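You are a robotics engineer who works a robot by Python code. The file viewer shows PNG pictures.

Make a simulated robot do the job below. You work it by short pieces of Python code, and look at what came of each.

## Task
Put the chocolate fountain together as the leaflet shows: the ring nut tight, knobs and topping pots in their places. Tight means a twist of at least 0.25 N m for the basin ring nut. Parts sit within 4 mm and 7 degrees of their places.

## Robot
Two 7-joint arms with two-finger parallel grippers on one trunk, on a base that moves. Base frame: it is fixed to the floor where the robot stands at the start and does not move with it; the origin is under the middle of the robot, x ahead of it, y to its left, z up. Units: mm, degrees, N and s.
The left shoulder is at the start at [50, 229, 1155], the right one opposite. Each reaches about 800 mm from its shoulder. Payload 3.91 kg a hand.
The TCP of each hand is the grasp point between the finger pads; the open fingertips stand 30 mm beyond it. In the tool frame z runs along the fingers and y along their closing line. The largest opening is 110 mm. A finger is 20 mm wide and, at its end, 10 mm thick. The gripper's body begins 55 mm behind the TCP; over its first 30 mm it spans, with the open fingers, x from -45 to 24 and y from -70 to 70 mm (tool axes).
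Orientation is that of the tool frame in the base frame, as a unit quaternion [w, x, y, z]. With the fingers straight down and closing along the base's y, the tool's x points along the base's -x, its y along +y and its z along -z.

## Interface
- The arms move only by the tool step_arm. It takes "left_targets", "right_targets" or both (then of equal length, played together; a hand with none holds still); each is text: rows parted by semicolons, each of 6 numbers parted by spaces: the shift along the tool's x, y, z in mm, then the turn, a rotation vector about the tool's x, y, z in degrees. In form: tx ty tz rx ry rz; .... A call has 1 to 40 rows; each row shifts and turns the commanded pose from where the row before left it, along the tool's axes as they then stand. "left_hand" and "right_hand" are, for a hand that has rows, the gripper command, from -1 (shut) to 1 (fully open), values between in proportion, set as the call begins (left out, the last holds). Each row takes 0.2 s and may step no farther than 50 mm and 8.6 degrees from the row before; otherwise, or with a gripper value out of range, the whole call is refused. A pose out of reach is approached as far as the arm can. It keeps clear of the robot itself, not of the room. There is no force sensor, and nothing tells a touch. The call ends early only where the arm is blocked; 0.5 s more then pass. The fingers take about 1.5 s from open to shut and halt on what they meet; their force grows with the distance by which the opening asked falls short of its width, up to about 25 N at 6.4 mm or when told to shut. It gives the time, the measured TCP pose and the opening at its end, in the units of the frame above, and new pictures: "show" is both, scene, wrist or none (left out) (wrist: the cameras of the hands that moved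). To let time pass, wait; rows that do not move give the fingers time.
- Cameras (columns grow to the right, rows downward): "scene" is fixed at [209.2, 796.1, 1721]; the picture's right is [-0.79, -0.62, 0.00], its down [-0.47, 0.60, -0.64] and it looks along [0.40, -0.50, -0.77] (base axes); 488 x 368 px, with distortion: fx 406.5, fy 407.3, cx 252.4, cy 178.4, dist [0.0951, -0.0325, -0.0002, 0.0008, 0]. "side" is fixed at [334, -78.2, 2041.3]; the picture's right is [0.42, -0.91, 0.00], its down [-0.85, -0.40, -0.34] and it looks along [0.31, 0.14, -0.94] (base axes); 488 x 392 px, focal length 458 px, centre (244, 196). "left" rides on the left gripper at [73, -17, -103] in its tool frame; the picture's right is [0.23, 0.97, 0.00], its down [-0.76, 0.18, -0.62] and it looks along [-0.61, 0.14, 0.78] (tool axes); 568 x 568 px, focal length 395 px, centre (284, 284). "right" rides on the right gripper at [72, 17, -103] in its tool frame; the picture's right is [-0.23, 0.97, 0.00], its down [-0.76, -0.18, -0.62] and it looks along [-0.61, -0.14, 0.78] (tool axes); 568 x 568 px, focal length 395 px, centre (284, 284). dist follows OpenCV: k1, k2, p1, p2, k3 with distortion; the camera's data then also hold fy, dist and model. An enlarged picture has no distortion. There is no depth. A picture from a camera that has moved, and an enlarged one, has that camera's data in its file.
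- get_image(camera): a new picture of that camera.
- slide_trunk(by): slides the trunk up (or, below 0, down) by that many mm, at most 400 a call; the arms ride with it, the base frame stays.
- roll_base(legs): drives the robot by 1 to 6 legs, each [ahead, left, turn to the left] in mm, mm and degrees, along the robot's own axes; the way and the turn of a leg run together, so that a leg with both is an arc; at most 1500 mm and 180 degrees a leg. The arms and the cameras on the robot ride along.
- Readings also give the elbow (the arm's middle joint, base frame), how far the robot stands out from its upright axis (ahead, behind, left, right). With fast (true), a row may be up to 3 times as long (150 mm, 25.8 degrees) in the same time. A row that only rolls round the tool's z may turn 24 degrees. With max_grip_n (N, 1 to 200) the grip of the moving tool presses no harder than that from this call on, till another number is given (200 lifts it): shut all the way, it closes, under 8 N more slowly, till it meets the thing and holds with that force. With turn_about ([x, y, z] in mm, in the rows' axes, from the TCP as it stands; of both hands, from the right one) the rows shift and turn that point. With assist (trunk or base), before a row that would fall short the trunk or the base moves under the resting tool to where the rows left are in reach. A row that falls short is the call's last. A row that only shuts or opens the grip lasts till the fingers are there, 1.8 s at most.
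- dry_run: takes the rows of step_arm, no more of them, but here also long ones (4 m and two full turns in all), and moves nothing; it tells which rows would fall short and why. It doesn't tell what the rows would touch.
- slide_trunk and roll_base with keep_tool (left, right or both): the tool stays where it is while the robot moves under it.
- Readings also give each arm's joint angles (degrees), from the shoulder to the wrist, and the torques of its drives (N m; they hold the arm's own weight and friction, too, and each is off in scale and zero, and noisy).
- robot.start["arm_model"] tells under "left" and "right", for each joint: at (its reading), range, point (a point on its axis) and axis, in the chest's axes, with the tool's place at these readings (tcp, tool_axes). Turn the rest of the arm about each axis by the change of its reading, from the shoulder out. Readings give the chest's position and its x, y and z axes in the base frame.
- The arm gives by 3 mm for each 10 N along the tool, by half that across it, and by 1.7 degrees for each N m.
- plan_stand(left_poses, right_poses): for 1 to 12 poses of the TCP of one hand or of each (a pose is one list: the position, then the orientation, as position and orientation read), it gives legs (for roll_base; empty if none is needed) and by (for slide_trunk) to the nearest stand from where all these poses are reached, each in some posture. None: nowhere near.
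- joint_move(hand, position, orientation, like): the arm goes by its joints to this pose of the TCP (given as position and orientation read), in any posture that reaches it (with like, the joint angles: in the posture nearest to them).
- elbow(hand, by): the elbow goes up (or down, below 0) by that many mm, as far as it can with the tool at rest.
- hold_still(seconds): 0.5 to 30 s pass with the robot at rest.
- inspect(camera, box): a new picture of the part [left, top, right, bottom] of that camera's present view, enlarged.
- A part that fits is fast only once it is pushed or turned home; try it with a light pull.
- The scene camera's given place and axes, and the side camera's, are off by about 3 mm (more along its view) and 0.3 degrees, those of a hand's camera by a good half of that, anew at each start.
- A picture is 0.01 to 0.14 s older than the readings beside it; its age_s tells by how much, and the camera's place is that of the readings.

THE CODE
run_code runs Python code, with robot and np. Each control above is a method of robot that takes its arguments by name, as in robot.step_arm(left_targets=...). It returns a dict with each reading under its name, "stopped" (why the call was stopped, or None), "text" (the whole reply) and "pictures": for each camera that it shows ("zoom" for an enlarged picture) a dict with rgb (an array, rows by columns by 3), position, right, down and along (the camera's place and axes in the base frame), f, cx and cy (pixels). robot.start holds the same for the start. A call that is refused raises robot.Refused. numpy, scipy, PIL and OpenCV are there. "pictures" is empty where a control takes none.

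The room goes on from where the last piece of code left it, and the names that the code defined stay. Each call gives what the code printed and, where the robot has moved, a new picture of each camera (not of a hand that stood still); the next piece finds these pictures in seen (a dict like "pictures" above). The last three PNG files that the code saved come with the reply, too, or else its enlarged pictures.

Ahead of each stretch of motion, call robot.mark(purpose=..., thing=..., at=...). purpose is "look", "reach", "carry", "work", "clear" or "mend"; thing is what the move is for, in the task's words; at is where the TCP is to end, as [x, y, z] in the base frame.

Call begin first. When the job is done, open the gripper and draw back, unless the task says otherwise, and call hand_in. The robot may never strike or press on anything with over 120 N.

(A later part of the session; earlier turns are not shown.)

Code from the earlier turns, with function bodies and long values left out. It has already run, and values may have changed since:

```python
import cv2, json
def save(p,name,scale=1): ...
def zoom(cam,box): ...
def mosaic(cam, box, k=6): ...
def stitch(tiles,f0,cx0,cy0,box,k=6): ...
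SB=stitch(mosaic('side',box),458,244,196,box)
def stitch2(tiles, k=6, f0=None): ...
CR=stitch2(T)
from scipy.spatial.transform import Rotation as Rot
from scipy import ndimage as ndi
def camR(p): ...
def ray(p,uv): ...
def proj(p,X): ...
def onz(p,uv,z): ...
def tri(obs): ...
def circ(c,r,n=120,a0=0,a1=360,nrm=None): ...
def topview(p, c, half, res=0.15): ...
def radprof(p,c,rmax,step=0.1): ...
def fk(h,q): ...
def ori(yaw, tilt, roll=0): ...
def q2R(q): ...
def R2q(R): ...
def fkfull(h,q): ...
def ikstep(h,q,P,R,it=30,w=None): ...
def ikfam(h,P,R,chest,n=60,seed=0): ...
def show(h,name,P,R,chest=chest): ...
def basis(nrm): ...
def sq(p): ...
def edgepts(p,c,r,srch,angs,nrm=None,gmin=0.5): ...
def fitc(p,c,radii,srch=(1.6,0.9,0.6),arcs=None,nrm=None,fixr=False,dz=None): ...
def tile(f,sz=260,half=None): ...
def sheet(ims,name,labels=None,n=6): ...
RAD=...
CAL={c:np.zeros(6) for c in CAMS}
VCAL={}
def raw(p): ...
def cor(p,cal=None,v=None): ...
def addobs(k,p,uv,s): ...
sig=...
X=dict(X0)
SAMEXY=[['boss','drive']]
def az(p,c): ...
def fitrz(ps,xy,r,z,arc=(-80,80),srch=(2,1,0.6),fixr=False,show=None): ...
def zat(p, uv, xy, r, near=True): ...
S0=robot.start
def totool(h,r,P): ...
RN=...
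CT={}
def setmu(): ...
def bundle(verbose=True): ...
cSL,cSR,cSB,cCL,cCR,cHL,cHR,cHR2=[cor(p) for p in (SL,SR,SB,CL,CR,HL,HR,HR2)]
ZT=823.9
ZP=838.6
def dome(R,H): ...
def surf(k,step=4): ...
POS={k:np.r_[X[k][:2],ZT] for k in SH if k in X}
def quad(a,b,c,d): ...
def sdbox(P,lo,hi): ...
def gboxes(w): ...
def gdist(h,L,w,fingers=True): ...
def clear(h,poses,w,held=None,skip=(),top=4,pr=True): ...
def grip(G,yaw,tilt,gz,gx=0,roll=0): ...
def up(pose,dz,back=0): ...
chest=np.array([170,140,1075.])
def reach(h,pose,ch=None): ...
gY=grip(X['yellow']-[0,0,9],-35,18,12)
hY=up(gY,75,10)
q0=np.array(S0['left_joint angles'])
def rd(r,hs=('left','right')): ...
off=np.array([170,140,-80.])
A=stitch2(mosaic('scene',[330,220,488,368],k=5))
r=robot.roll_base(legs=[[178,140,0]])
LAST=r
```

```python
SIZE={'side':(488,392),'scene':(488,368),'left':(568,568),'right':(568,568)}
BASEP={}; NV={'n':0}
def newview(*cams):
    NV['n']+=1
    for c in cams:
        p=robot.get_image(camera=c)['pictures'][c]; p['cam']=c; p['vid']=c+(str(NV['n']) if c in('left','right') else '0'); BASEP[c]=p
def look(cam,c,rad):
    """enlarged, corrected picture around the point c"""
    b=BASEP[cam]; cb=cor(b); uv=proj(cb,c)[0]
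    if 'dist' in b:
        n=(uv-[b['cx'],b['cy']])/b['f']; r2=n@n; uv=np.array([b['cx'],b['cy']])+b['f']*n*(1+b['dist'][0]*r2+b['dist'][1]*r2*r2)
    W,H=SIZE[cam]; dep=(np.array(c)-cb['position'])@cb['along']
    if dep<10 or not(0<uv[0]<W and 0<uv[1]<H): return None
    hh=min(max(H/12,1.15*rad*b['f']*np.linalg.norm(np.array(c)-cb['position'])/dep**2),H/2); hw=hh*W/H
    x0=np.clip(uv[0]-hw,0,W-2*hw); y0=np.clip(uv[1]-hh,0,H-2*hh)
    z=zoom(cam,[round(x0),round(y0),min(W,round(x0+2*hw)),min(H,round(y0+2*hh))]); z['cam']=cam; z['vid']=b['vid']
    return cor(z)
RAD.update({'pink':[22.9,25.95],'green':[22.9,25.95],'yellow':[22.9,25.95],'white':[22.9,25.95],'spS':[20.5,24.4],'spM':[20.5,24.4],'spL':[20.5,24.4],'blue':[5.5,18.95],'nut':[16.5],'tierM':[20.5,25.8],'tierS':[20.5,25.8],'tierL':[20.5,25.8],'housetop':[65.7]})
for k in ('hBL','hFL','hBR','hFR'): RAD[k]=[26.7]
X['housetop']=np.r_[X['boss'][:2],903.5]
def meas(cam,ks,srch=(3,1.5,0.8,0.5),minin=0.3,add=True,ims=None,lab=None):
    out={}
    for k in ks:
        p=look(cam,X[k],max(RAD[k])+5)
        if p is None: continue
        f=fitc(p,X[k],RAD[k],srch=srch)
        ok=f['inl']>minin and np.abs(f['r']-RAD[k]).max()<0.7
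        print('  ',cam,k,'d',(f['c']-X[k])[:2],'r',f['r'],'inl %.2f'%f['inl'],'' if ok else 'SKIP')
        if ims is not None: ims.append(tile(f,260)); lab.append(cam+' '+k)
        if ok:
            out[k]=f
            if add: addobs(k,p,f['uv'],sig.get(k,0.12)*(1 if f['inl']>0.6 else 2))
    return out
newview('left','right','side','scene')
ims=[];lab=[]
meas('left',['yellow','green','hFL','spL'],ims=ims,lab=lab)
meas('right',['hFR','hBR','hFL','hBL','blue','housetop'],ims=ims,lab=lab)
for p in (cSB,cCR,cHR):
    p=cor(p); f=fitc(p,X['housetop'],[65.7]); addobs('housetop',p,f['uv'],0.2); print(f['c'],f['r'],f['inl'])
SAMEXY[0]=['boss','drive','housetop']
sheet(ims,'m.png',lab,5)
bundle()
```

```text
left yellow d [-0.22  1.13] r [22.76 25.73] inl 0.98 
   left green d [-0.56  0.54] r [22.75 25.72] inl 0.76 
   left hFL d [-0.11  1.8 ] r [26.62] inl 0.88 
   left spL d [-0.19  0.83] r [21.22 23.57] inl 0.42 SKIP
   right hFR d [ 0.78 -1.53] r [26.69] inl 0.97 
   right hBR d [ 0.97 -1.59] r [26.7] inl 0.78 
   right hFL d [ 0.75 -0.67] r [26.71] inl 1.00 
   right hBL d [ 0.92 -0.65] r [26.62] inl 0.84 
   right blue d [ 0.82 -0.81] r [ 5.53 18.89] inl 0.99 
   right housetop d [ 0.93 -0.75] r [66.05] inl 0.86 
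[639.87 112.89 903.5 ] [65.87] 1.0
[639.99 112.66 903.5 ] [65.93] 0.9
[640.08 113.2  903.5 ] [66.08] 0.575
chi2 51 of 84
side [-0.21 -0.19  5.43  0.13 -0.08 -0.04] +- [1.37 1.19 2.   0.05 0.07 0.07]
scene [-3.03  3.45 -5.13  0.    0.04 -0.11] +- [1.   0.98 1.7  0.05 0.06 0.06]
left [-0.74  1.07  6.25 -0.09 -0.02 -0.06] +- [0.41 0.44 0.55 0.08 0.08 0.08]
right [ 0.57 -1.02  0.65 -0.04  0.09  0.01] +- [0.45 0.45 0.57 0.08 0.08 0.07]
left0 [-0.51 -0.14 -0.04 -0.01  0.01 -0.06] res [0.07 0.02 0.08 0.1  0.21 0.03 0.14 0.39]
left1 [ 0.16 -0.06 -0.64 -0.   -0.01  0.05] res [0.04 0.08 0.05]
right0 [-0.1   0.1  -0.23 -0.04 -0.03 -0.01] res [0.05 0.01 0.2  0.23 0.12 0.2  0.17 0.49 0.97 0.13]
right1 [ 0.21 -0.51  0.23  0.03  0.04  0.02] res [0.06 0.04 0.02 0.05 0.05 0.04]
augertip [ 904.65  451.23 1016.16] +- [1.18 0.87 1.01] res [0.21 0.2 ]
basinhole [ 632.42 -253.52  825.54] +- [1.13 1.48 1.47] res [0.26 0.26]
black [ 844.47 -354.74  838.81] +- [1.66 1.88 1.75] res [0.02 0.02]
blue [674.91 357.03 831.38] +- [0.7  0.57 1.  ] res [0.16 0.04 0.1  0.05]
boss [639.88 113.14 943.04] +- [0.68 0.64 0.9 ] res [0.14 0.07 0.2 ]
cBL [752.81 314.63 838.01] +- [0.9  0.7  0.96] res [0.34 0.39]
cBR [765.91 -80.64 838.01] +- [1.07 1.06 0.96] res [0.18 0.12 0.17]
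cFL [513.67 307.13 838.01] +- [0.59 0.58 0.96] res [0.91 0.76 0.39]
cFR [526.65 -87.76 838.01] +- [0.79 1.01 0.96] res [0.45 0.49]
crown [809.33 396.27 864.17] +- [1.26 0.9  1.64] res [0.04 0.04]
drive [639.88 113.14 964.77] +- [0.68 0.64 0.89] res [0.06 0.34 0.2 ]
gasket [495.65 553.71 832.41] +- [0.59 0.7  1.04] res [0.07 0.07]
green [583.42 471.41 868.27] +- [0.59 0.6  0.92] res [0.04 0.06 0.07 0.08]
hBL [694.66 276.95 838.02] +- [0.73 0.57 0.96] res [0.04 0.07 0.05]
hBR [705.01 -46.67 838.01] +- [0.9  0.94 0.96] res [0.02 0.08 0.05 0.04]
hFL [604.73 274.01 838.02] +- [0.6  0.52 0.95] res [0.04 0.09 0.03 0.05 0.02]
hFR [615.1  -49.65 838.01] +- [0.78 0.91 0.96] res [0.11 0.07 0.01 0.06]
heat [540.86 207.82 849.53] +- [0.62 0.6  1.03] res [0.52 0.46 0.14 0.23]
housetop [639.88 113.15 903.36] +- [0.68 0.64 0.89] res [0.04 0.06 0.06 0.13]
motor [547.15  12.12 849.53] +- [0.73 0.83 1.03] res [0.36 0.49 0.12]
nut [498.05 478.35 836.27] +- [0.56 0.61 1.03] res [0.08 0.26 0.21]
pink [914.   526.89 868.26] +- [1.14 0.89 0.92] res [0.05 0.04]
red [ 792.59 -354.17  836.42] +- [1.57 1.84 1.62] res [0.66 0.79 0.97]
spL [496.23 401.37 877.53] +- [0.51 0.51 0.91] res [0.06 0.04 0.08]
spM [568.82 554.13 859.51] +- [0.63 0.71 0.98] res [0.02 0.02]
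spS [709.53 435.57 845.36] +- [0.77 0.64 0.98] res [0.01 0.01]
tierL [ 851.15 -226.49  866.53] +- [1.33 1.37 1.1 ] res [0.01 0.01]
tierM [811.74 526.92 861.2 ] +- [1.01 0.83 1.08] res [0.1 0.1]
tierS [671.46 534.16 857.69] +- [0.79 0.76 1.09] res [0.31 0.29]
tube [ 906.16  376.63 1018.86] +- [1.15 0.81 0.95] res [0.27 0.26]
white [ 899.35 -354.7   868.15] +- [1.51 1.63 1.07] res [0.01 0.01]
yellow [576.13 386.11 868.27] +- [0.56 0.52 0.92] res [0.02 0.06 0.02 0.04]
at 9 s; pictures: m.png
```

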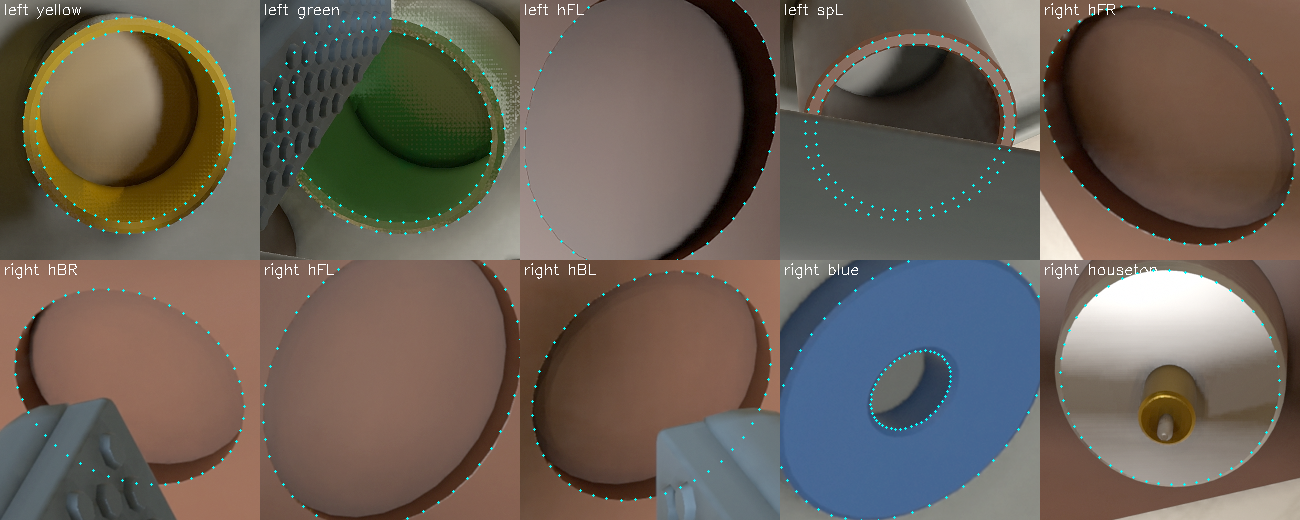

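```python
NOM={'left':np.array([72.5,-16.83,-103.]),'right':np.array([72.5,16.83,-103.])}; setmu(); bundle(False)
def syncpos():
    global ZT,ZP
    ZT=X['yellow'][2]-45; ZP=X['hFL'][2]
syncpos()
X['basin']=np.r_[X['basinhole'][:2]+[0.4,-0.3],ZT+43]; X['auger']=X['augertip'].copy()
for k in POS:
    if k in X: POS[k]=np.r_[X[k][:2],ZT]
POS['gasket'][2]=X['gasket'][2]-3; POS['housing']=np.r_[X['boss'][:2],ZP]
for k in ('heat','motor'): POS[k][2]=ZP
def tool(h,p=None):
    """tool pose from the (corrected) hand camera"""
    p=BASEP[h] if p is None else p; c=cor(p)
    Rc=Rot.from_rotvec(np.radians(CAL[h][3:])).as_matrix().T@RN[h]
    Rt=camR(c).T@Rc
    return c['position']-Rt@CT[h],Rt
def lerp(a,b,s):
    return a[0]+s*(b[0]-a[0]),a[1]@Rot.from_rotvec(s*Rot.from_matrix(a[1].T@b[1]).as_rotvec()).as_matrix()
def ang(a,b): return np.degrees(Rot.from_matrix(a.T@b).magnitude())
def dense(W,blend):
    L=[max(np.linalg.norm(b[0]-a[0]),ang(a[1],b[1])*5,1e-6) for a,b in zip(W[:-1],W[1:])]
    out=[W[0]]; s0=0
    for i in range(len(L)):
        last=i==len(L)-1
        b=0 if last else (blend[i] if np.ndim(blend) else blend)
        s1=1 if last else 1-min(b/L[i],0.5 if i>0 else 0.7)
        for s in np.linspace(s0,s1,max(2,int((s1-s0)*L[i]/1.5)+2))[1:]: out.append(lerp(W[i],W[i+1],s))
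        if not last:
            s2=min(b/L[i+1],0.5 if i<len(L)-2 else 0.7); A=out[-1]; C=lerp(W[i+1],W[i+2],s2)
            if b>0:
                for s in np.linspace(0,1,40)[1:]: out.append(lerp(lerp(A,W[i+1],s),lerp(W[i+1],C,s),s))
            s0=s2
    return out
def timing(D,v=45,a0=12,a1=9,w=8.0):
    dp=np.array([np.linalg.norm(b[0]-a[0]) for a,b in zip(D[:-1],D[1:])]); dr=np.array([ang(a[1],b[1]) for a,b in zip(D[:-1],D[1:])])
    ds=np.maximum(dp,dr*v/w)+1e-9; s=np.cumsum(ds)-ds/2; S=ds.sum()
    vv=np.minimum(v,np.minimum(np.sqrt(2*a0*s+9),np.sqrt(2*a1*(S-s)+4)))
    return np.r_[0,np.cumsum(ds/vv)]
def sample(D,T,n):
    o=[]
    for t in np.linspace(0,T[-1],n+1)[1:]:
        i=min(np.searchsorted(T,t,side='right')-1,len(D)-2); o.append(lerp(D[i],D[i+1],min(1,(t-T[i])/(T[i+1]-T[i]))))
    return o
def path(h,W,blend=50,n=None,start=None,**k):
    D=dense([start or CMD[h]]+list(W),blend); T=timing(D,**k)
    return sample(D,T,max(n or 1,int(np.ceil(T[-1]))))
def rows(a,poses):
    o=[]
    for b in poses:
        t=a[1].T@(b[0]-a[0]); rv=np.degrees(Rot.from_matrix(a[1].T@b[1]).as_rotvec())
        o.append(' '.join('%.4f'%x for x in np.r_[t,rv])); a=b
    return '; '.join(o)
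OPEN={'left':110,'right':110}
def dry(**P):
    r=robot.dry_run(**{h+'_targets':rows(CMD[h],p) for h,p in P.items()}); print(r['text'])
def simq(h,poses,q=None,every=4):
    q=np.array(LAST[h+'_joint angles']) if q is None else q; ch=np.array(LAST['chest position'])
    for i,(P,R) in enumerate(poses):
        q,e=ikstep(h,q,P-ch,R)
        if (every and i%every==0) or i==len(poses)-1 or e>1: print('   ',i,q.round(0),'elb',(fk(h,q)[2][3]+ch).round(0),'ERR %.1f'%e if e>1 else '')
    return q
def run(left=None,right=None,wl=None,wr=None,quiet=False,**kw):
    global LAST
    P={h:list(p) for h,p in (('left',left),('right',right)) if p is not None}
    n=max(len(p) for p in P.values())
    for h in P: P[h]+=[P[h][-1]]*(n-len(P[h]))
    for i0 in range(0,n,40):
        a={}
        for h,w in (('left',wl),('right',wr)):
            if h in P:
                a[h+'_targets']=rows(CMD[h],P[h][i0:i0+40])
                if w is not None and i0==0: a[h+'_hand']=float(np.clip(w/55-1,-1,1)); OPEN[h]=w
        r=robot.step_arm(**a,**kw); LAST=r
        for h in P: CMD[h]=P[h][i0:i0+40][-1]
        if r['stopped'] : print('STOPPED',r['text']); return r
    newview(*P)
    for h in P:
        T=tool(h)
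        if not quiet: print(h,'n',n,'t',r['time_s'],'tcp',T[0],'cam-cmd',T[0]-CMD[h][0],np.degrees(Rot.from_matrix(T[1]@CMD[h][1].T).as_rotvec()),'read-cmd',r[h+'_position']-CMD[h][0],'w',r[h+'_grip_width'],'\n   q',np.round(r[h+'_joint angles']),'elb',r[h+'_elbow'],'chest',r['chest position'],'tq',r[h+'_joint torques'])
    extra=[l for l in r['text'].split('\n') if ':' not in l or l.split(':')[0] not in r]
    if extra: print(extra)
    return r
CMD={h:tool(h) for h in ('left','right')}
for h in CMD: print(h,CMD[h][0],R2q(CMD[h][1]),LAST[h+'_position'])
chest=np.array(LAST['chest position'])
gW=grip(X['white']-[0,0,11],-10,52,14); hW=up(gW,42,15)
mid=(np.array([720,-130,1070.]),ori(-10,25,-90))
pw=path('right',[mid,hW],blend=200); print(len(pw),reach('right',gW))
clear('right',pw,110); simq('right',pw); dry(right=pw)
```

```text
chi2 52 of 84
side [-0.23 -0.29  5.36  0.13 -0.08 -0.04] +- [1.37 1.19 2.   0.05 0.07 0.07]
scene [-3.05  3.44 -5.15  0.01  0.04 -0.11] +- [1.   0.98 1.7  0.05 0.06 0.06]
left [-0.55  0.9   6.15 -0.11 -0.03 -0.06] +- [0.41 0.44 0.55 0.08 0.08 0.08]
right [ 0.75 -0.75  0.71 -0.03  0.08 -0.  ] +- [0.45 0.45 0.57 0.08 0.08 0.07]
left0 [-0.61 -0.02  0.06 -0.01  0.01 -0.06] res [0.07 0.02 0.08 0.1  0.21 0.03 0.16 0.38]
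left1 [ 0.02  0.02 -0.64 -0.   -0.01  0.05] res [0.03 0.08 0.05]
right0 [-0.15  0.06 -0.28 -0.04 -0.03 -0.02] res [0.06 0.01 0.2  0.24 0.13 0.19 0.16 0.5  0.97 0.13]
right1 [ 0.12 -0.6   0.19  0.03  0.04  0.02] res [0.06 0.04 0.03 0.05 0.05 0.04]
left [573.7  394.89 956.61] [0.048344770988685434, 0.942391173337957, -0.29571228445151226, 0.1487141699947523] [573.1, 395.9, 956.7]
right [ 589.07  147.94 1133.11] [0.00014491346244192198, -0.0003186230944396828, 0.9999997893889527, -0.0005465358745209963] [589.1, 147.1, 1132.4]
29 580.0
  clear right white 36.8 tip+@27; tierL 38.3 tip-@24; tray 67.4 @28; black 74.1 tip+@27
    0 [ 110.    9.  -70.   79.  -74.  115. -102.] elb [ 511. -115. 1189.] 
    4 [103.  21. -65.  88. -82. 115. -84.] elb [ 509. -176. 1154.] 
    8 [ 96.  32. -59.  94. -95. 114. -66.] elb [ 492. -235. 1113.] 
    12 [  86.   41.  -52.   95. -109.  110.  -51.] elb [ 469. -274. 1073.] 
    16 [  75.   46.  -43.   90. -120.  100.  -36.] elb [ 443. -298. 1031.] 
    20 [  64.   48.  -35.   81. -127.   82.  -19.] elb [ 423. -307.  996.] 
    24 [  59.   45.  -30.   65. -134.   62.   -2.] elb [ 426. -294.  972.] 
    28 [  60.   41.  -28.   54. -138.   53.    5.] elb [ 439. -279.  969.] 
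every row is in reach
at 9 s; pictures: scene, side
```

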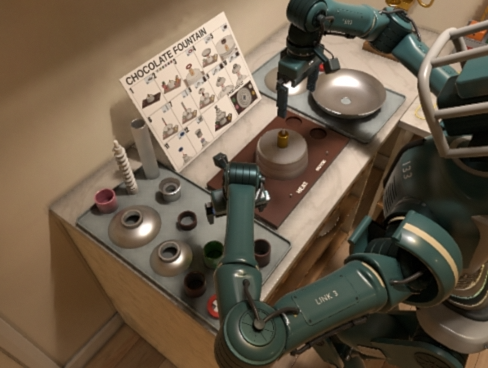

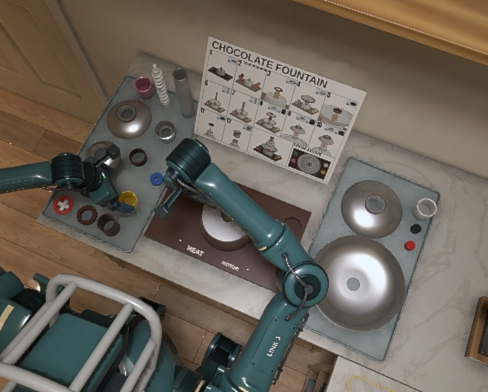

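```python
robot.mark(purpose='reach',thing='white topping pot',at=gW[0].round(0).tolist())
r=run(right=pw,wr=72); print(r['text'])
ims=[];lab=[]
meas('right',['white','tierL','red','black'],ims=ims,lab=lab,add=False)
sheet(ims,'m.png',lab,5)
```

```text
right n 29 t 15.4 tcp [ 878.45 -350.55  916.49] cam-cmd [ 1.5   0.19 -0.58] [0.06 0.03 0.12] read-cmd [ 1.45  0.95 -0.67] w 71.9 
   q [  86.   52.  -92.   54. -106.   35.   21.] elb [431.7, -311.0, 1054.9] chest [172.6, 144.4, 1071.6] tq [14.56, 1.54, 5.56, -0.01, -0.22, -0.94, 0.22]
time_s: 15.4
left_position: [573.3, 396.1, 955.7]
left_orientation: [0.048, 0.942, -0.296, 0.149]
left_grip_width: 110.0
left_joint angles: [131.6, 68.1, -123.6, 125.6, -80.5, 69.2, 18.8]
left_joint torques: [7.54, -4.23, 5.08, -2.38, -0.04, -0.39, -0.05]
left_elbow: [328.1, 653.4, 1149.3]
right_position: [878.4, -349.8, 916.4]
right_orientation: [0.037, 0.896, -0.077, 0.436]
right_grip_width: 71.9
right_joint angles: [86.4, 51.8, -91.6, 53.6, -105.6, 34.7, 20.9]
right_joint torques: [14.56, 1.54, 5.56, -0.01, -0.22, -0.94, 0.22]
right_elbow: [431.7, -311.0, 1054.9]
right joints allow a turn about the tool's z of: [160.0, -190.0]
trunk travel left (down, up): [-296.0, 207.0]
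robot x, y, heading: [174.5, 145.2, 0.2]
stands out: [741.0, 295.0, 579.0, 548.0]
chest position: [172.6, 144.4, 1071.6]
chest axes: [[1.0, 0.0019, 0.0], [-0.0019, 1.0, 0.0], [0.0, 0.0, 1.0]]
   right white d [ 1.36 -0.75] r [22.96 26.05] inl 0.96 
   right tierL d [2.46 0.02] r [18.78 25.11] inl 0.07 SKIP
   right red d [-12.93   3.87] r [28.07] inl 0.05 SKIP
   right black d [-5.8   3.74] r [8.41] inl 0.33 SKIP
at 15 s; pictures: scene, right, side, m.png
```

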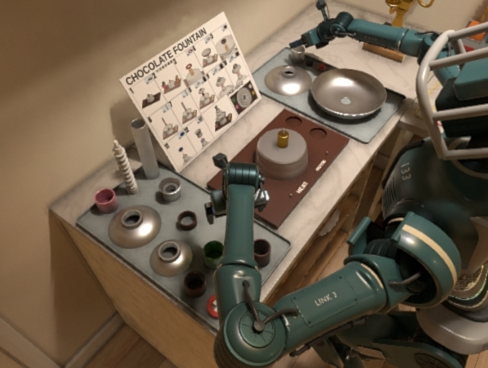

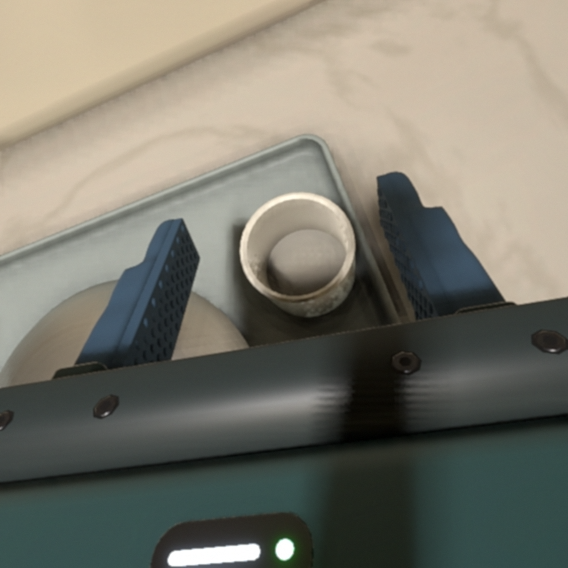

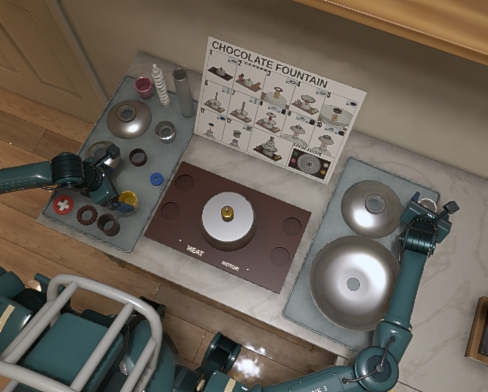

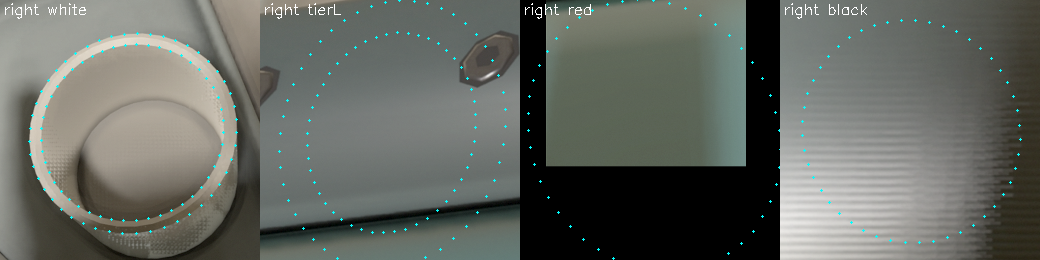

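```python
def sync(h): CMD[h]=(tool(h)[0],CMD[h][1])
def hand(h,w,**kw):
    return run(**{h:[CMD[h]],'wl' if h=='left' else 'wr':w},**kw)
f=meas('right',['white'])['white']; cW=f['c']
p=look('right',cW-[0,0,20],38); sh=[]
print('floor',fitrz([p],cW,22.9,ZT+3,arc=(110,250),srch=(3,1.5,.7),show=sh,fixr=True))
print('foot',fitrz([p],cW,26,ZT,arc=(-50,50),srch=(2,1,.7),show=sh,fixr=True))
sheet(sh,'m.png')
sync('right')
gW=grip(cW-[0,0,11],-10,52,14)
pw=path('right',[gW],v=25); clear('right',pw,72,skip=())
run(right=pw)
print('err',tool('right')[0]-gW[0])
r=hand('right',0)
ims=[];lab=[]; meas('right',['white'],ims=ims,lab=lab,add=False); sheet(ims,'m2.png',lab)
```

```text
right white d [ 1.36 -0.75] r [22.96 26.05] inl 0.96 
floor (np.float64(22.9), np.float64(827.43), 0.02)
foot (np.float64(26.0), np.float64(823.63), 0.01)
  clear right white 9.5 tip-@3; tray 16.2 @3; tierL 26.5 fing-@3; red 26.6 motor@3
right n 4 t 16.7 tcp [ 891.16 -353.85  866.31] cam-cmd [ 1.21 -0.31  0.47] [ 0.12 -0.12  0.08] read-cmd [-1.25 -0.15 -0.54] w 71.9 
   q [  80.   47.  -90.   44. -101.   29.   15.] elb [447.7, -295.9, 1032.0] chest [172.5, 144.4, 1071.6] tq [14.98, 3.26, 4.49, 0.08, -0.22, -0.86, 0.16]
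err [ 1.21 -0.31  0.47]
right n 1 t 17.8 tcp [ 891.16 -353.9   866.3 ] cam-cmd [ 1.2  -0.35  0.46] [ 0.1  -0.11  0.07] read-cmd [-1.25 -0.25 -0.54] w 51.3 
   q [  80.   47.  -90.   44. -102.   29.   15.] elb [447.7, -295.9, 1032.0] chest [172.5, 144.4, 1071.6] tq [14.49, 2.87, 4.87, -0.27, -0.13, -0.9, 0.15]
   right white d [0.34 0.02] r [24.51 24.52] inl 0.53 SKIP
at 18 s; pictures: scene, right, side, m.png, m2.png
```

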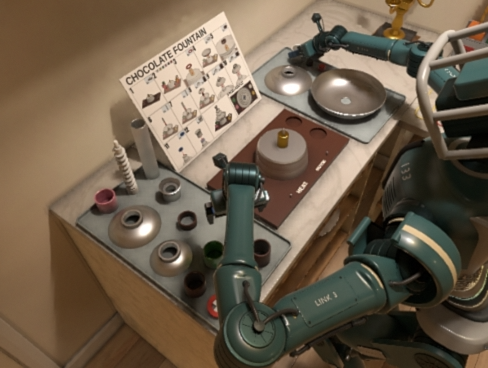

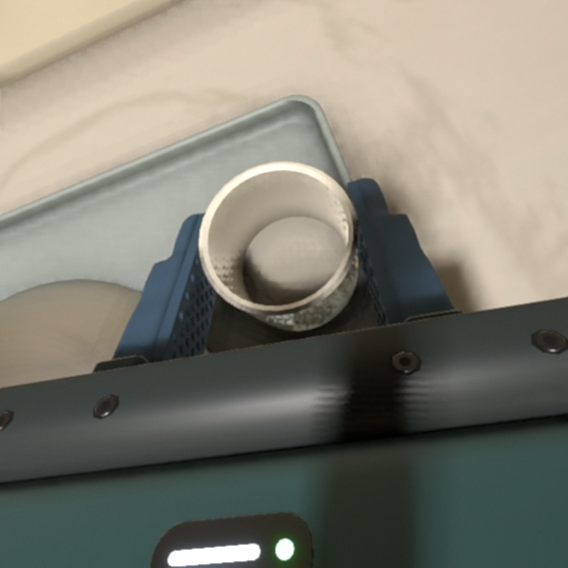

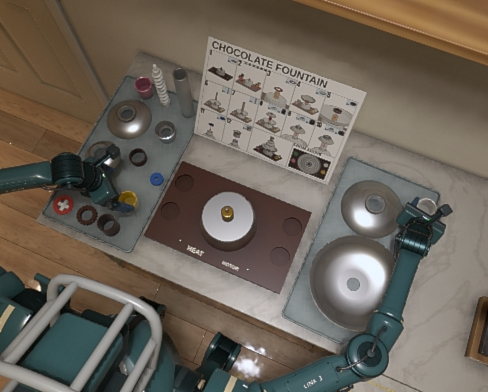

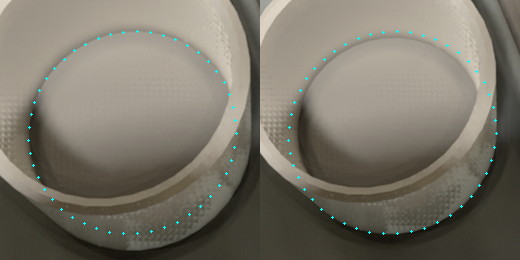

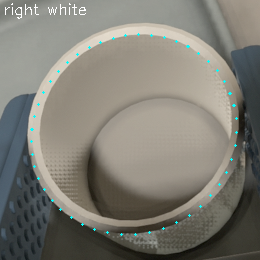

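```python
def coarse(p,c,radii,rng=4,step=0.4,nrm=None,dz=None,arcs=None):
    """grid search of the centre on the gradient picture"""
    p0=raw(p)
    mmpx=np.linalg.norm(c-p['position'])/p['f']; sg=max(1,0.3/mmpx)
    im=sq(p0); gx=ndi.gaussian_filter(im,(sg,sg,0),order=(0,1,0)); gy=ndi.gaussian_filter(im,(sg,sg,0),order=(1,0,0))
    B=basis(nrm); dz=dz or [0]*len(radii); Ps=[];Ns=[]
    for j,(r,d) in enumerate(zip(radii,dz)):
        for a0,a1 in (arcs[j] if arcs and arcs[j] is not None else [(0,360)]):
            n=max(4,int((a1-a0)/4)); A=circ(c+B[:,2]*d,r,n,a0,a1,nrm); A2=circ(c+B[:,2]*d,r,n,a0+.5,a1+.5,nrm)
            t=proj(p,A2)-proj(p,A); t/=np.linalg.norm(t,axis=1)[:,None]; Ps.append(A); Ns.append(np.c_[t[:,1],-t[:,0]])
    Ps=np.concatenate(Ps); Ns=np.concatenate(Ns); best=(-1,None)
    g=np.arange(-rng,rng+1e-6,step); O=np.array([B[:,:2]@[a,b] for a in g for b in g])
    uv=(proj(p,(Ps[None]+O[:,None]).reshape(-1,3))-0.5).reshape(len(O),-1,2).astype(np.float32)
    a=cv2.remap(gx,uv[...,0],uv[...,1],cv2.INTER_LINEAR); b=cv2.remap(gy,uv[...,0],uv[...,1],cv2.INTER_LINEAR)
    s=np.sqrt(np.linalg.norm(a*Ns[None,:,0,None]+b*Ns[None,:,1,None],axis=2)).mean(1)
    return c+O[s.argmax()]
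def find(cam,c,radii,rng=4,nrm=None,dz=None,arcs=None,fixr=False,srch=(1.0,0.7,0.5),pad=5):
    p=look(cam,c,max(radii)+pad)
    if p is None: return None
    c=coarse(p,np.array(c,float),radii,rng,nrm=nrm,dz=dz,arcs=arcs)
    return fitc(p,c,radii,srch=srch,nrm=nrm,dz=dz,arcs=arcs,fixr=fixr)
def meas(cam,ks,rng=4,minin=0.3,add=True,ims=None,lab=None):
    out={}
    for k in ks:
        f=find(cam,X[k],RAD[k],rng)
        if f is None: continue
        ok=f['inl']>minin and np.abs(f['r']-RAD[k]).max()<0.7
        print('  ',cam,k,'d',(f['c']-X[k])[:2],'r',f['r'],'inl %.2f'%f['inl'],'' if ok else 'SKIP')
        if ims is not None: ims.append(tile(f,260)); lab.append(cam+' '+k)
        if ok:
            out[k]=f
            if add: addobs(k,f['p'],f['uv'],sig.get(k,0.12)*(1 if f['inl']>0.6 else 2))
    return out
ims=[];lab=[]; f=meas('right',['white'],ims=ims,lab=lab,add=False)['white']
T=tool('right'); print('rim in tool',(f['c']-T[0])@T[1])
f2=find('right',f['c']-[0,0,40.8],[22.9],rng=2,arcs=[[(az(f['p'],f['c'])+100,az(f['p'],f['c'])+260)]],fixr=True); print(f2['c'],f2['inl']); ims.append(tile(f2)); lab.append('floor')
sheet(ims,'m2.png',lab)
```

```text
right white d [ 1.7  -0.97] r [22.93 26.01] inl 0.95 
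rim in tool [7.75 0.03 6.84]
[ 901.22 -355.7   827.42] 0.8518518518518519
at 18 s; pictures: m2.png
```

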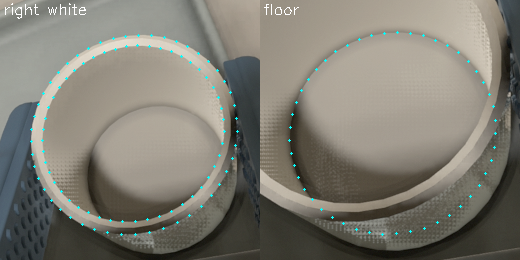

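```python
HELD={}
def hold(h,k,foot,axis=(0,0,1)):
    T=tool(h); HELD[h]=(k,(np.array(foot)-T[0])@T[1],np.array(axis,float)@T[1]); print('held',HELD[h])
def yawR(R,d): return Rot.from_euler('z',d,degrees=True).as_matrix()@R
def at(h,foot,R): return np.array(foot,float)-R@HELD[h][1],R
hold('right','white',f['c']-[0,0,45])
sync('right'); R=ori(0,52); tgt=X['hBR']
W=[up(CMD['right'],85,10),at('right',tgt+[12,-22,70],R),at('right',tgt+[0,0,4],R)]
pw=path('right',W,blend=[55,45]); clear('right',pw[2:-1],52,held=HELD['right'],skip=('plate',)); dry(right=pw)
robot.mark(purpose='carry',thing='white topping pot',at=at('right',tgt-[0,0,9],R)[0].round(0).tolist())
r=run(right=pw)
newview('side','scene')
save(look('right',tgt,70),'a.png',1.5); 
sheet([look('scene',tgt+[0,0,20],45)['rgb'][:368],look('side',tgt+[0,0,20],45)['rgb'][:368]],'b.png')
```

```text
held ('white', array([-27.75,   0.12,  34.48]), array([ 0.79, -0.  , -0.61]))
  clear right housing 35.3 rail@11; tray 41.5 @11; black 42.8 held@0; tierL 45.1 held@4
every row is in reach
right n 15 t 21.1 tcp [692.1  -46.72 883.55] cam-cmd [-2.91 -0.15 -1.61] [ 0.09 -0.04  0.18] read-cmd [-1.6   1.66 -3.66] w 51.3 
   q [  84.   53.  -98.  122. -152.   70.   84.] elb [427.4, -319.2, 1045.4] chest [174.2, 144.8, 1067.8] tq [10.07, 1.1, 6.09, 0.31, -0.72, -0.2, 0.2]
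at 21 s; pictures: scene, right, side, a.png, b.png
```

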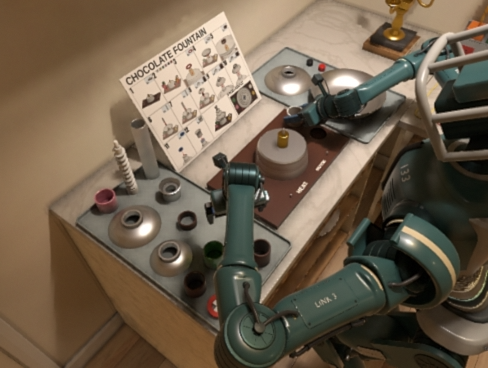

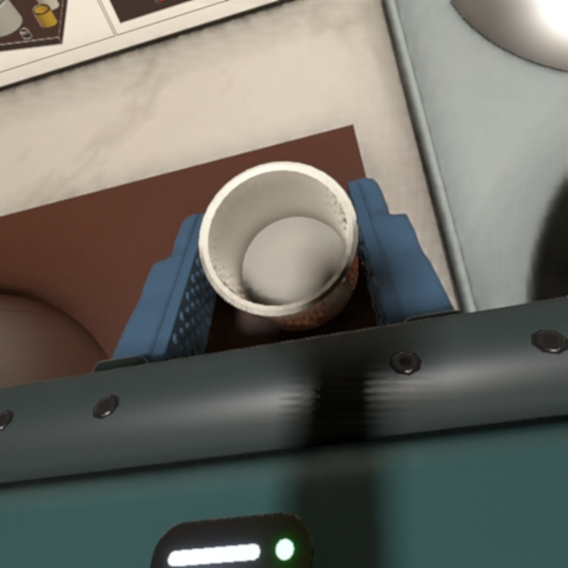

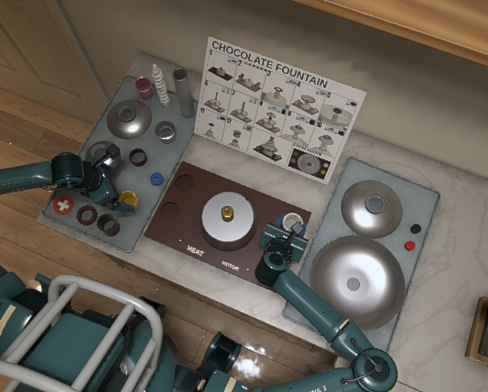

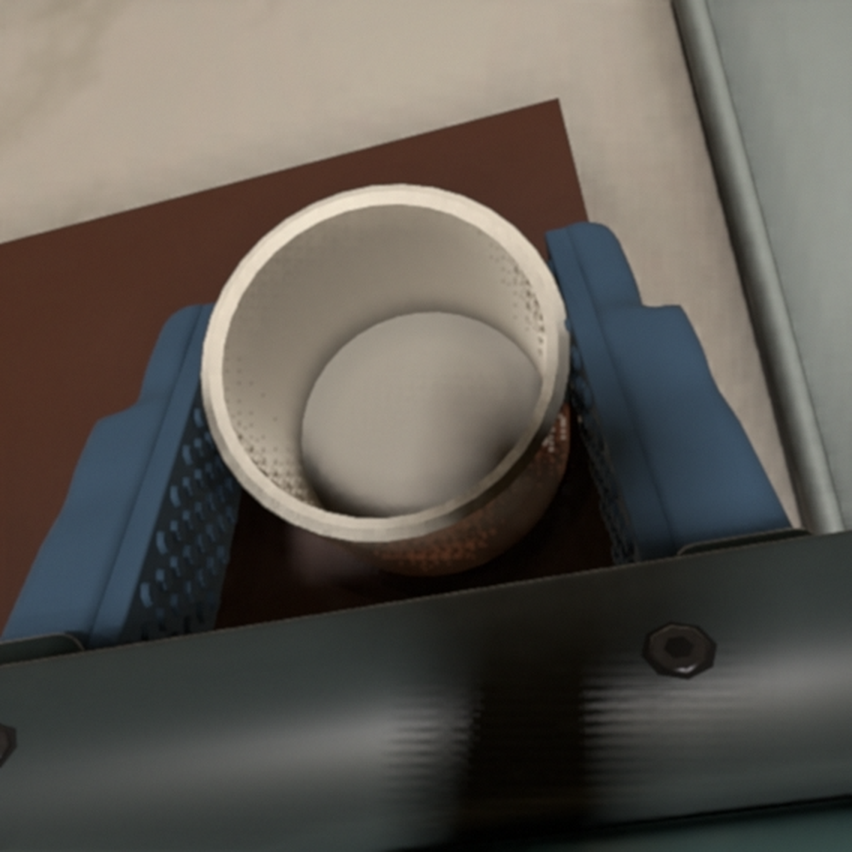

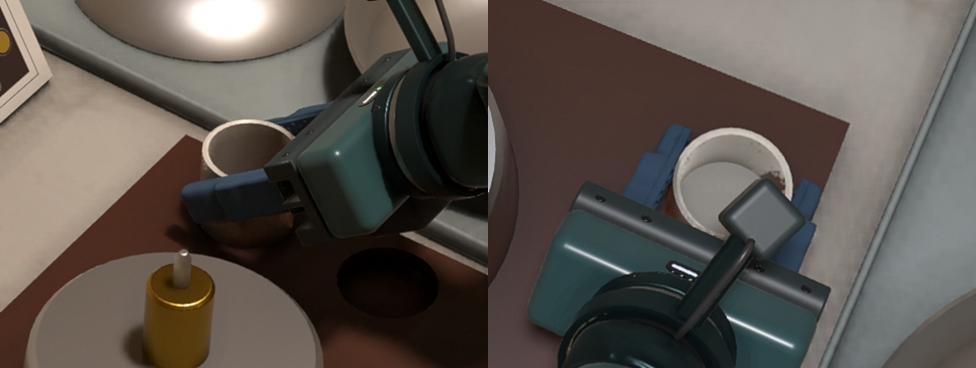

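```python
CMD['right']=(CMD['right'][0]-[2.7,-0.16,-0.12],CMD['right'][1])
def ERR(h): return tool(h)[0]-CMD[h][0]
def aim(h,pose,e=None): return pose[0]-(ERR(h) if e is None else e),pose[1]
def heldpose(h):
    T=tool(h); return T[0]+T[1]@HELD[h][1],T[1]@HELD[h][2]
def rimcheck(h,H,radii,cams=('side','scene'),rng=2.5,name='m.png',ims=None,arcs=None):
    F,n=heldpose(h); c=F+H*n; ims=[] if ims is None else ims; obs=[]; out={}
    print(' predicted rim',c,'axis',n.round(4)*100)
    for cam in (h,)+tuple(cams):
        f=find(cam,c,radii,rng,nrm=n,arcs=arcs)
        if f is None: continue
        print('  ',cam,f['c'],'r',f['r'],'inl %.2f'%f['inl']); ims.append(tile(f)); out[cam]=f
        if f['inl']>0.3: obs.append((f['p'],f['uv']))
    if len(obs)>1: print('   tri',*tri(obs))
    sheet(ims,name); return out
o=rimcheck('right',45,RAD['white']); print('hole',X['hBR'],'err',ERR('right'))
p=look('right',X['cBR'],12); g=cv2.cvtColor(p['rgb'],cv2.COLOR_RGB2GRAY); u=proj(p,X['cBR'])
cc=cv2.cornerSubPix(g,np.float32(u).reshape(1,1,2).copy(),(14,14),(-1,-1),(3,40,0.01)).ravel()+.5; print('corner',onz(p,cc,ZP),X['cBR'])
```

```text
predicted rim [702.26 -46.71 885.46] axis [  0.1    0.05 100.  ]
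   right [702.24 -46.72 885.46] r [22.91 26.03] inl 0.98
   side [701.71 -44.9  885.46] r [22.88 26.05] inl 0.72
   scene [701.34 -43.45 885.46] r [22.67 25.96] inl 0.62
   tri [702.75 -45.64 883.18] [0.82 0.87 0.12]
hole [705.09 -46.68 838.06] err [-0.21 -0.31 -1.73]
corner [765.93 -80.68 838.07] [765.99 -80.65 838.06]
at 21 s; pictures: m.png
```

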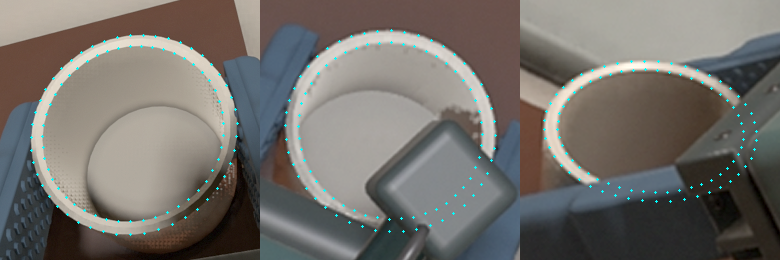

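```python
ims=[];lab=[]
meas('side',['hBL','hFL','housetop','tierL','basinhole'],add=False,ims=ims,lab=lab)
meas('scene',['hBL','hFR','housetop','tierL','basinhole'],add=False,ims=ims,lab=lab)
for cam in ('side','scene'):
    p=look(cam,X['cBR'],12); g=cv2.cvtColor(p['rgb'],cv2.COLOR_RGB2GRAY); u=proj(p,X['cBR'])
    cc=cv2.cornerSubPix(g,np.float32(u).reshape(1,1,2).copy(),(9,9),(-1,-1),(3,40,0.01)).ravel()+.5; print(cam,'corner',onz(p,cc,ZP),X['cBR'])
print(BASEP['right']['position'],LAST['right_position'],BASEP['right']['vid'],list(VCAL))
for cam in ('side','scene'): print(BASEP[cam]['position'],BASEP[cam]['right'].round(4)*100,raw(SB if cam=='side' else CR)['right']*100)
sheet(ims,'m.png',lab,5)
```

```text
side hBL d [0.05 0.04] r [26.67] inl 1.00 
   side hFL d [ 0.06 -0.01] r [26.69] inl 1.00 
   side housetop d [ 0.02 -0.08] r [66.] inl 1.00 
   side tierL d [-0.35  0.52] r [20.81 25.7 ] inl 0.57 
   side basinhole d [0.25 0.02] r [17.39] inl 1.00 
   scene hBL d [-0.87  0.4 ] r [27.07] inl 0.17 SKIP
   scene hFR d [ 0.19 -0.26] r [26.57] inl 0.99 
   scene housetop d [ 0.11 -0.14] r [65.93] inl 0.82 
   scene tierL d [-0.95  1.69] r [20.44 25.94] inl 0.52 
   scene basinhole d [ 2.82 -4.16] r [17.17] inl 0.07 SKIP
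side corner [766.15 -80.64 838.07] [765.99 -80.65 838.06]
scene corner [766.3  -81.21 838.07] [765.99 -80.65 838.06]
[ 655.3  -63.8 1003.9] [693.4, -44.9, 881.5] right5 ['left0', 'right0', 'left1', 'right1']
[ 334.   -78.2 2041.3] [ 42.3  -90.61   0.  ] [ 42.3  -90.61   0.  ]
[ 209.2  796.1 1721. ] [-78.72 -61.67   0.  ] [-78.72 -61.67   0.  ]
at 21 s; pictures: m.png
```

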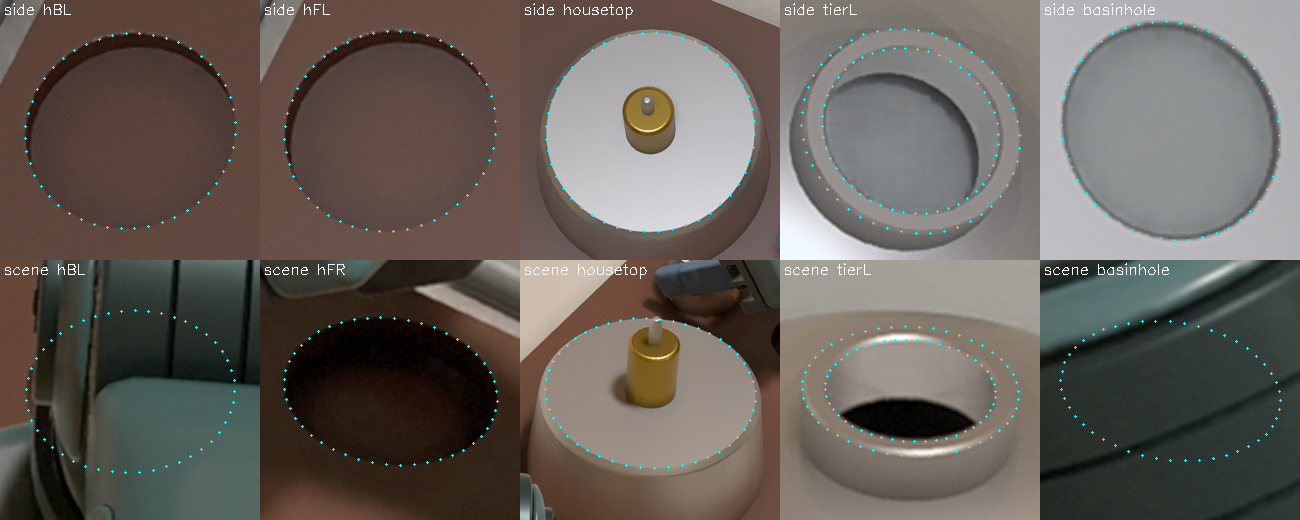

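```python
def linepts(p,A,B,srch=3,n=40):
    """edge points of the straight edge A-B (horizontal), returned on its plane"""
    A=np.array(A,float);B=np.array(B,float); d=(B-A)/np.linalg.norm(B-A); nn=np.cross([0,0,1],d)
    mmpx=np.linalg.norm((A+B)/2-p['position'])/p['f']; step=min(0.08,mmpx/3); ds=np.arange(-srch-4*mmpx,srch+4*mmpx,step)
    Q=A+np.linspace(0,1,n)[:,None]*(B-A); P=Q[None]+ds[:,None,None]*nn
    uv=proj(p,P.reshape(-1,3))-.5; H,W=p['rgb'].shape[:2]
    ins=((uv[:,0]>1)&(uv[:,0]<W-2)&(uv[:,1]>1)&(uv[:,1]<H-2)).reshape(len(ds),-1).all(0)
    im=cv2.remap(sq(p),uv[:,0].reshape(len(ds),-1).astype(np.float32),uv[:,1].reshape(len(ds),-1).astype(np.float32),cv2.INTER_LINEAR,borderMode=cv2.BORDER_REPLICATE)
    g=np.linalg.norm(ndi.gaussian_filter1d(im,0.8*mmpx/step,axis=0,order=1),axis=2)
    ok=np.abs(ds)<=srch; i=g[ok].argmax(0); off=ds[ok][i]
    return (Q+off[:,None]*nn)[ins],off[ins]
ex=(X['cBR']-X['cFR']+X['cBL']-X['cFL']); ex/=np.linalg.norm(ex); ey=np.cross([0,0,1],ex)
for cam in ('right','side'):
    p=look(cam,X['cBR']-10*ex+35*ey,60)
    P,o=linepts(p,X['cBR']+3*ey,X['cBR']+80*ey); print(cam,'back edge',o[::4])
    P,o=linepts(p,X['cBR']-2*ex,X['cBR']-25*ex,n=10); print(cam,'right edge',o)
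print(ex)
```

```text
right back edge [-1.21 -1.21 -1.21 -1.21 -1.13 -1.13 -1.13 -1.13 -1.05 -1.13]
right right edge [2.11 2.19 2.19 2.19 2.19 2.19 2.19 2.19 2.19 2.19]
side back edge [-0.31 -0.39 -0.39 -0.31 -0.23 -0.31 -0.31 -0.39 -0.31 -0.15]
side right edge [-0.06 -0.06 -0.06  0.1   0.18  0.1   0.1   0.1   0.1   0.1 ]
[1.   0.03 0.  ]
at 21 s; pictures: 238_zoom.png, 239_zoom.png
```

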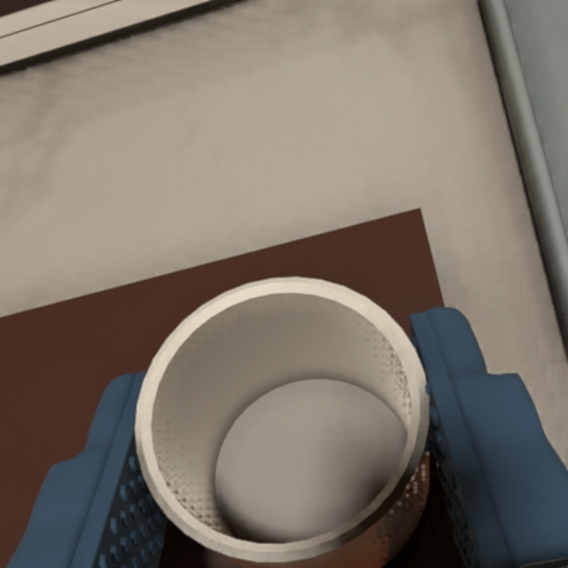

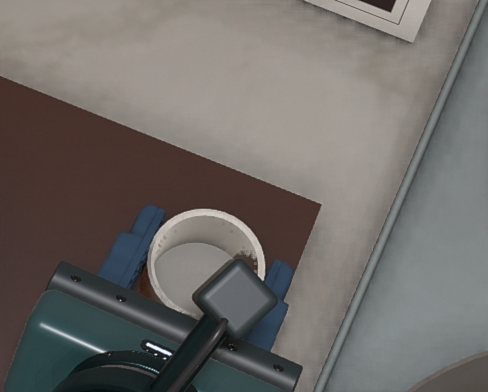

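```python
VS=np.array([1.0,1.0,1.0,0.06,0.06,0.06])
def shift(h,*ds,R=None):
    P=CMD[h][0]; return [(P+np.array(d,float),CMD[h][1] if R is None else R) for d in ds]
def rimfix(h,H,radii,cams=('side','scene'),rng=3,name='m.png',arcs=None,c=None,minin=0.3):
    """held part's ring by the hand camera (in the tool) and by the fixed cameras (in the room)"""
    F,n=heldpose(h); c=F+H*n if c is None else c; ims=[]; obs=[]; T=tool(h)
    f=find(h,c,radii,rng,nrm=n,arcs=arcs); ims.append(tile(f)); print('   in hand: moved',(f['c']-(F+H*n)),'r',f['r'],'inl %.2f'%f['inl']); ch=f['c']
    fs={}
    for cam in cams:
        f=find(cam,ch,radii,rng+1,nrm=n,arcs=arcs); ims.append(tile(f)); print('  ',cam,f['c'],'r',f['r'],'inl %.2f'%f['inl'])
        if f['inl']>minin and np.abs(f['r']-radii).max()<0.6: obs.append((f['p'],f['uv'])); fs[cam]=f
    sheet(ims,name)
    cc=CMD[h][0]+CMD[h][1]@((ch-T[0])@T[1]); cr=np.array(LAST[h+'_position'])+(ch-T[0])
    print('   by cam pose',ch,'by reading',cr,'by cmd',cc)
    if len(obs)>1:
        P,e=tri(obs); print('   by fixed cams',P,e); return P
    return fs
d=np.r_[X['hBR'][:2]-[702.2,-44.85],0]
run(right=shift('right',d*0.6,d,d+[0,0,-1],d+[0,0,-3.5]))
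P=rimfix('right',45,RAD['white']); print(X['hBR'])
```

```text
right n 4 t 22.2 tcp [694.12 -47.37 880.39] cam-cmd [-1.07  0.86 -1.39] [0.06 0.05 0.18] read-cmd [-0.29  1.63 -2.78] w 51.3 
   q [  84.   53.  -97.  122. -152.   69.   84.] elb [426.4, -317.5, 1044.9] chest [174.2, 144.7, 1067.8] tq [10.41, 0.98, 6.44, 0.57, -0.93, -0.29, 0.21]
   in hand: moved [-0.02  0.    0.  ] r [22.91 26.03] inl 0.97
   side [704.7  -47.31 882.28] r [22.89 26.07] inl 0.73
   scene [704.69 -47.31 882.28] r [22.71 26.03] inl 0.62
   by cam pose [704.27 -47.36 882.28] by reading [705.05 -46.59 880.89] by cmd [705.34 -48.25 883.68]
   by fixed cams [704.7  -47.31 882.28] [0. 0.]
[705.09 -46.68 838.06]
at 22 s; pictures: scene, side, m.png
```

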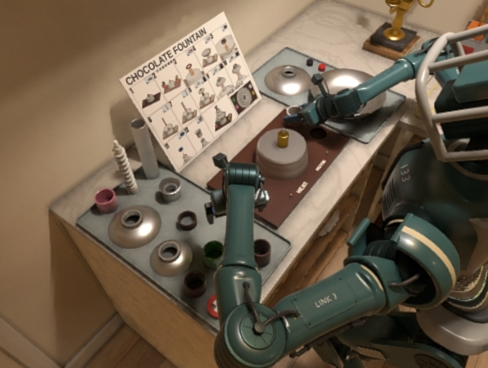

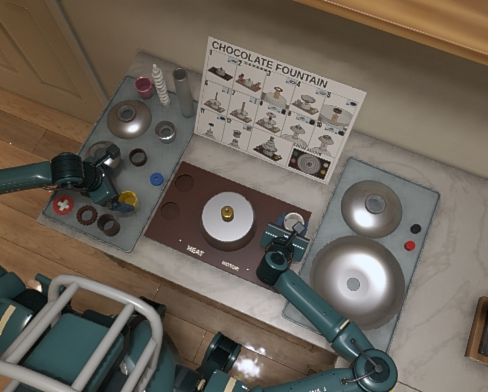

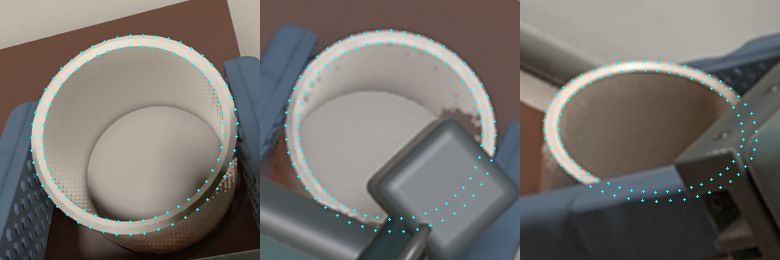

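```python
def wrench(h,r1,r0):
    """rough force at the TCP from the change of the drives' torques"""
    q=np.array(r1[h+'_joint angles']); p,R,pts,ax=fkfull(h,q); J=np.cross(ax,(p-pts)/1000)
    dt=np.array(r1[h+'_joint torques'])-r0[h+'_joint torques']; w=1/np.array([.6,.6,.4,.4,.12,.12,.1])
    return -np.linalg.lstsq(J*w[:,None],dt*w,rcond=None)[0]
r0=LAST; d=np.array([0.3,0.5,0])
run(right=shift('right',d+[0,0,-1],d+[0,0,-4],d+[0,0,-7],d+[0,0,-9.3]))
print('force',wrench('right',LAST,r0))
P=rimfix('right',45,RAD['white']); print(X['hBR'],ZP+36)
```

```text
right n 4 t 23.3 tcp [697.04 -47.12 872.08] cam-cmd [ 1.55  0.61 -0.4 ] [0.01 0.05 0.13] read-cmd [ 1.41  1.93 -0.68] w 51.3 
   q [  83.   53.  -98.  121. -153.   68.   85.] elb [425.8, -316.4, 1040.3] chest [174.2, 144.7, 1067.8] tq [10.52, 1.5, 6.52, 0.49, -0.96, -0.13, 0.23]
force [ 0.59  0.9  -0.57]
   in hand: moved [-0.02 -0.    0.  ] r [22.91 26.03] inl 0.99
   side [706.36 -46.79 873.97] r [22.91 26.09] inl 0.74
   scene [706.57 -47.3  873.97] r [22.64 25.99] inl 0.62
   by cam pose [707.19 -47.12 873.97] by reading [707.05 -45.81 873.69] by cmd [705.64 -47.76 874.38]
   by fixed cams [706.23 -46.8  874.48] [0.03 0.03]
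[705.09 -46.68 838.06] 874.0692699259027
at 23 s; pictures: scene, right, side, m.png
```

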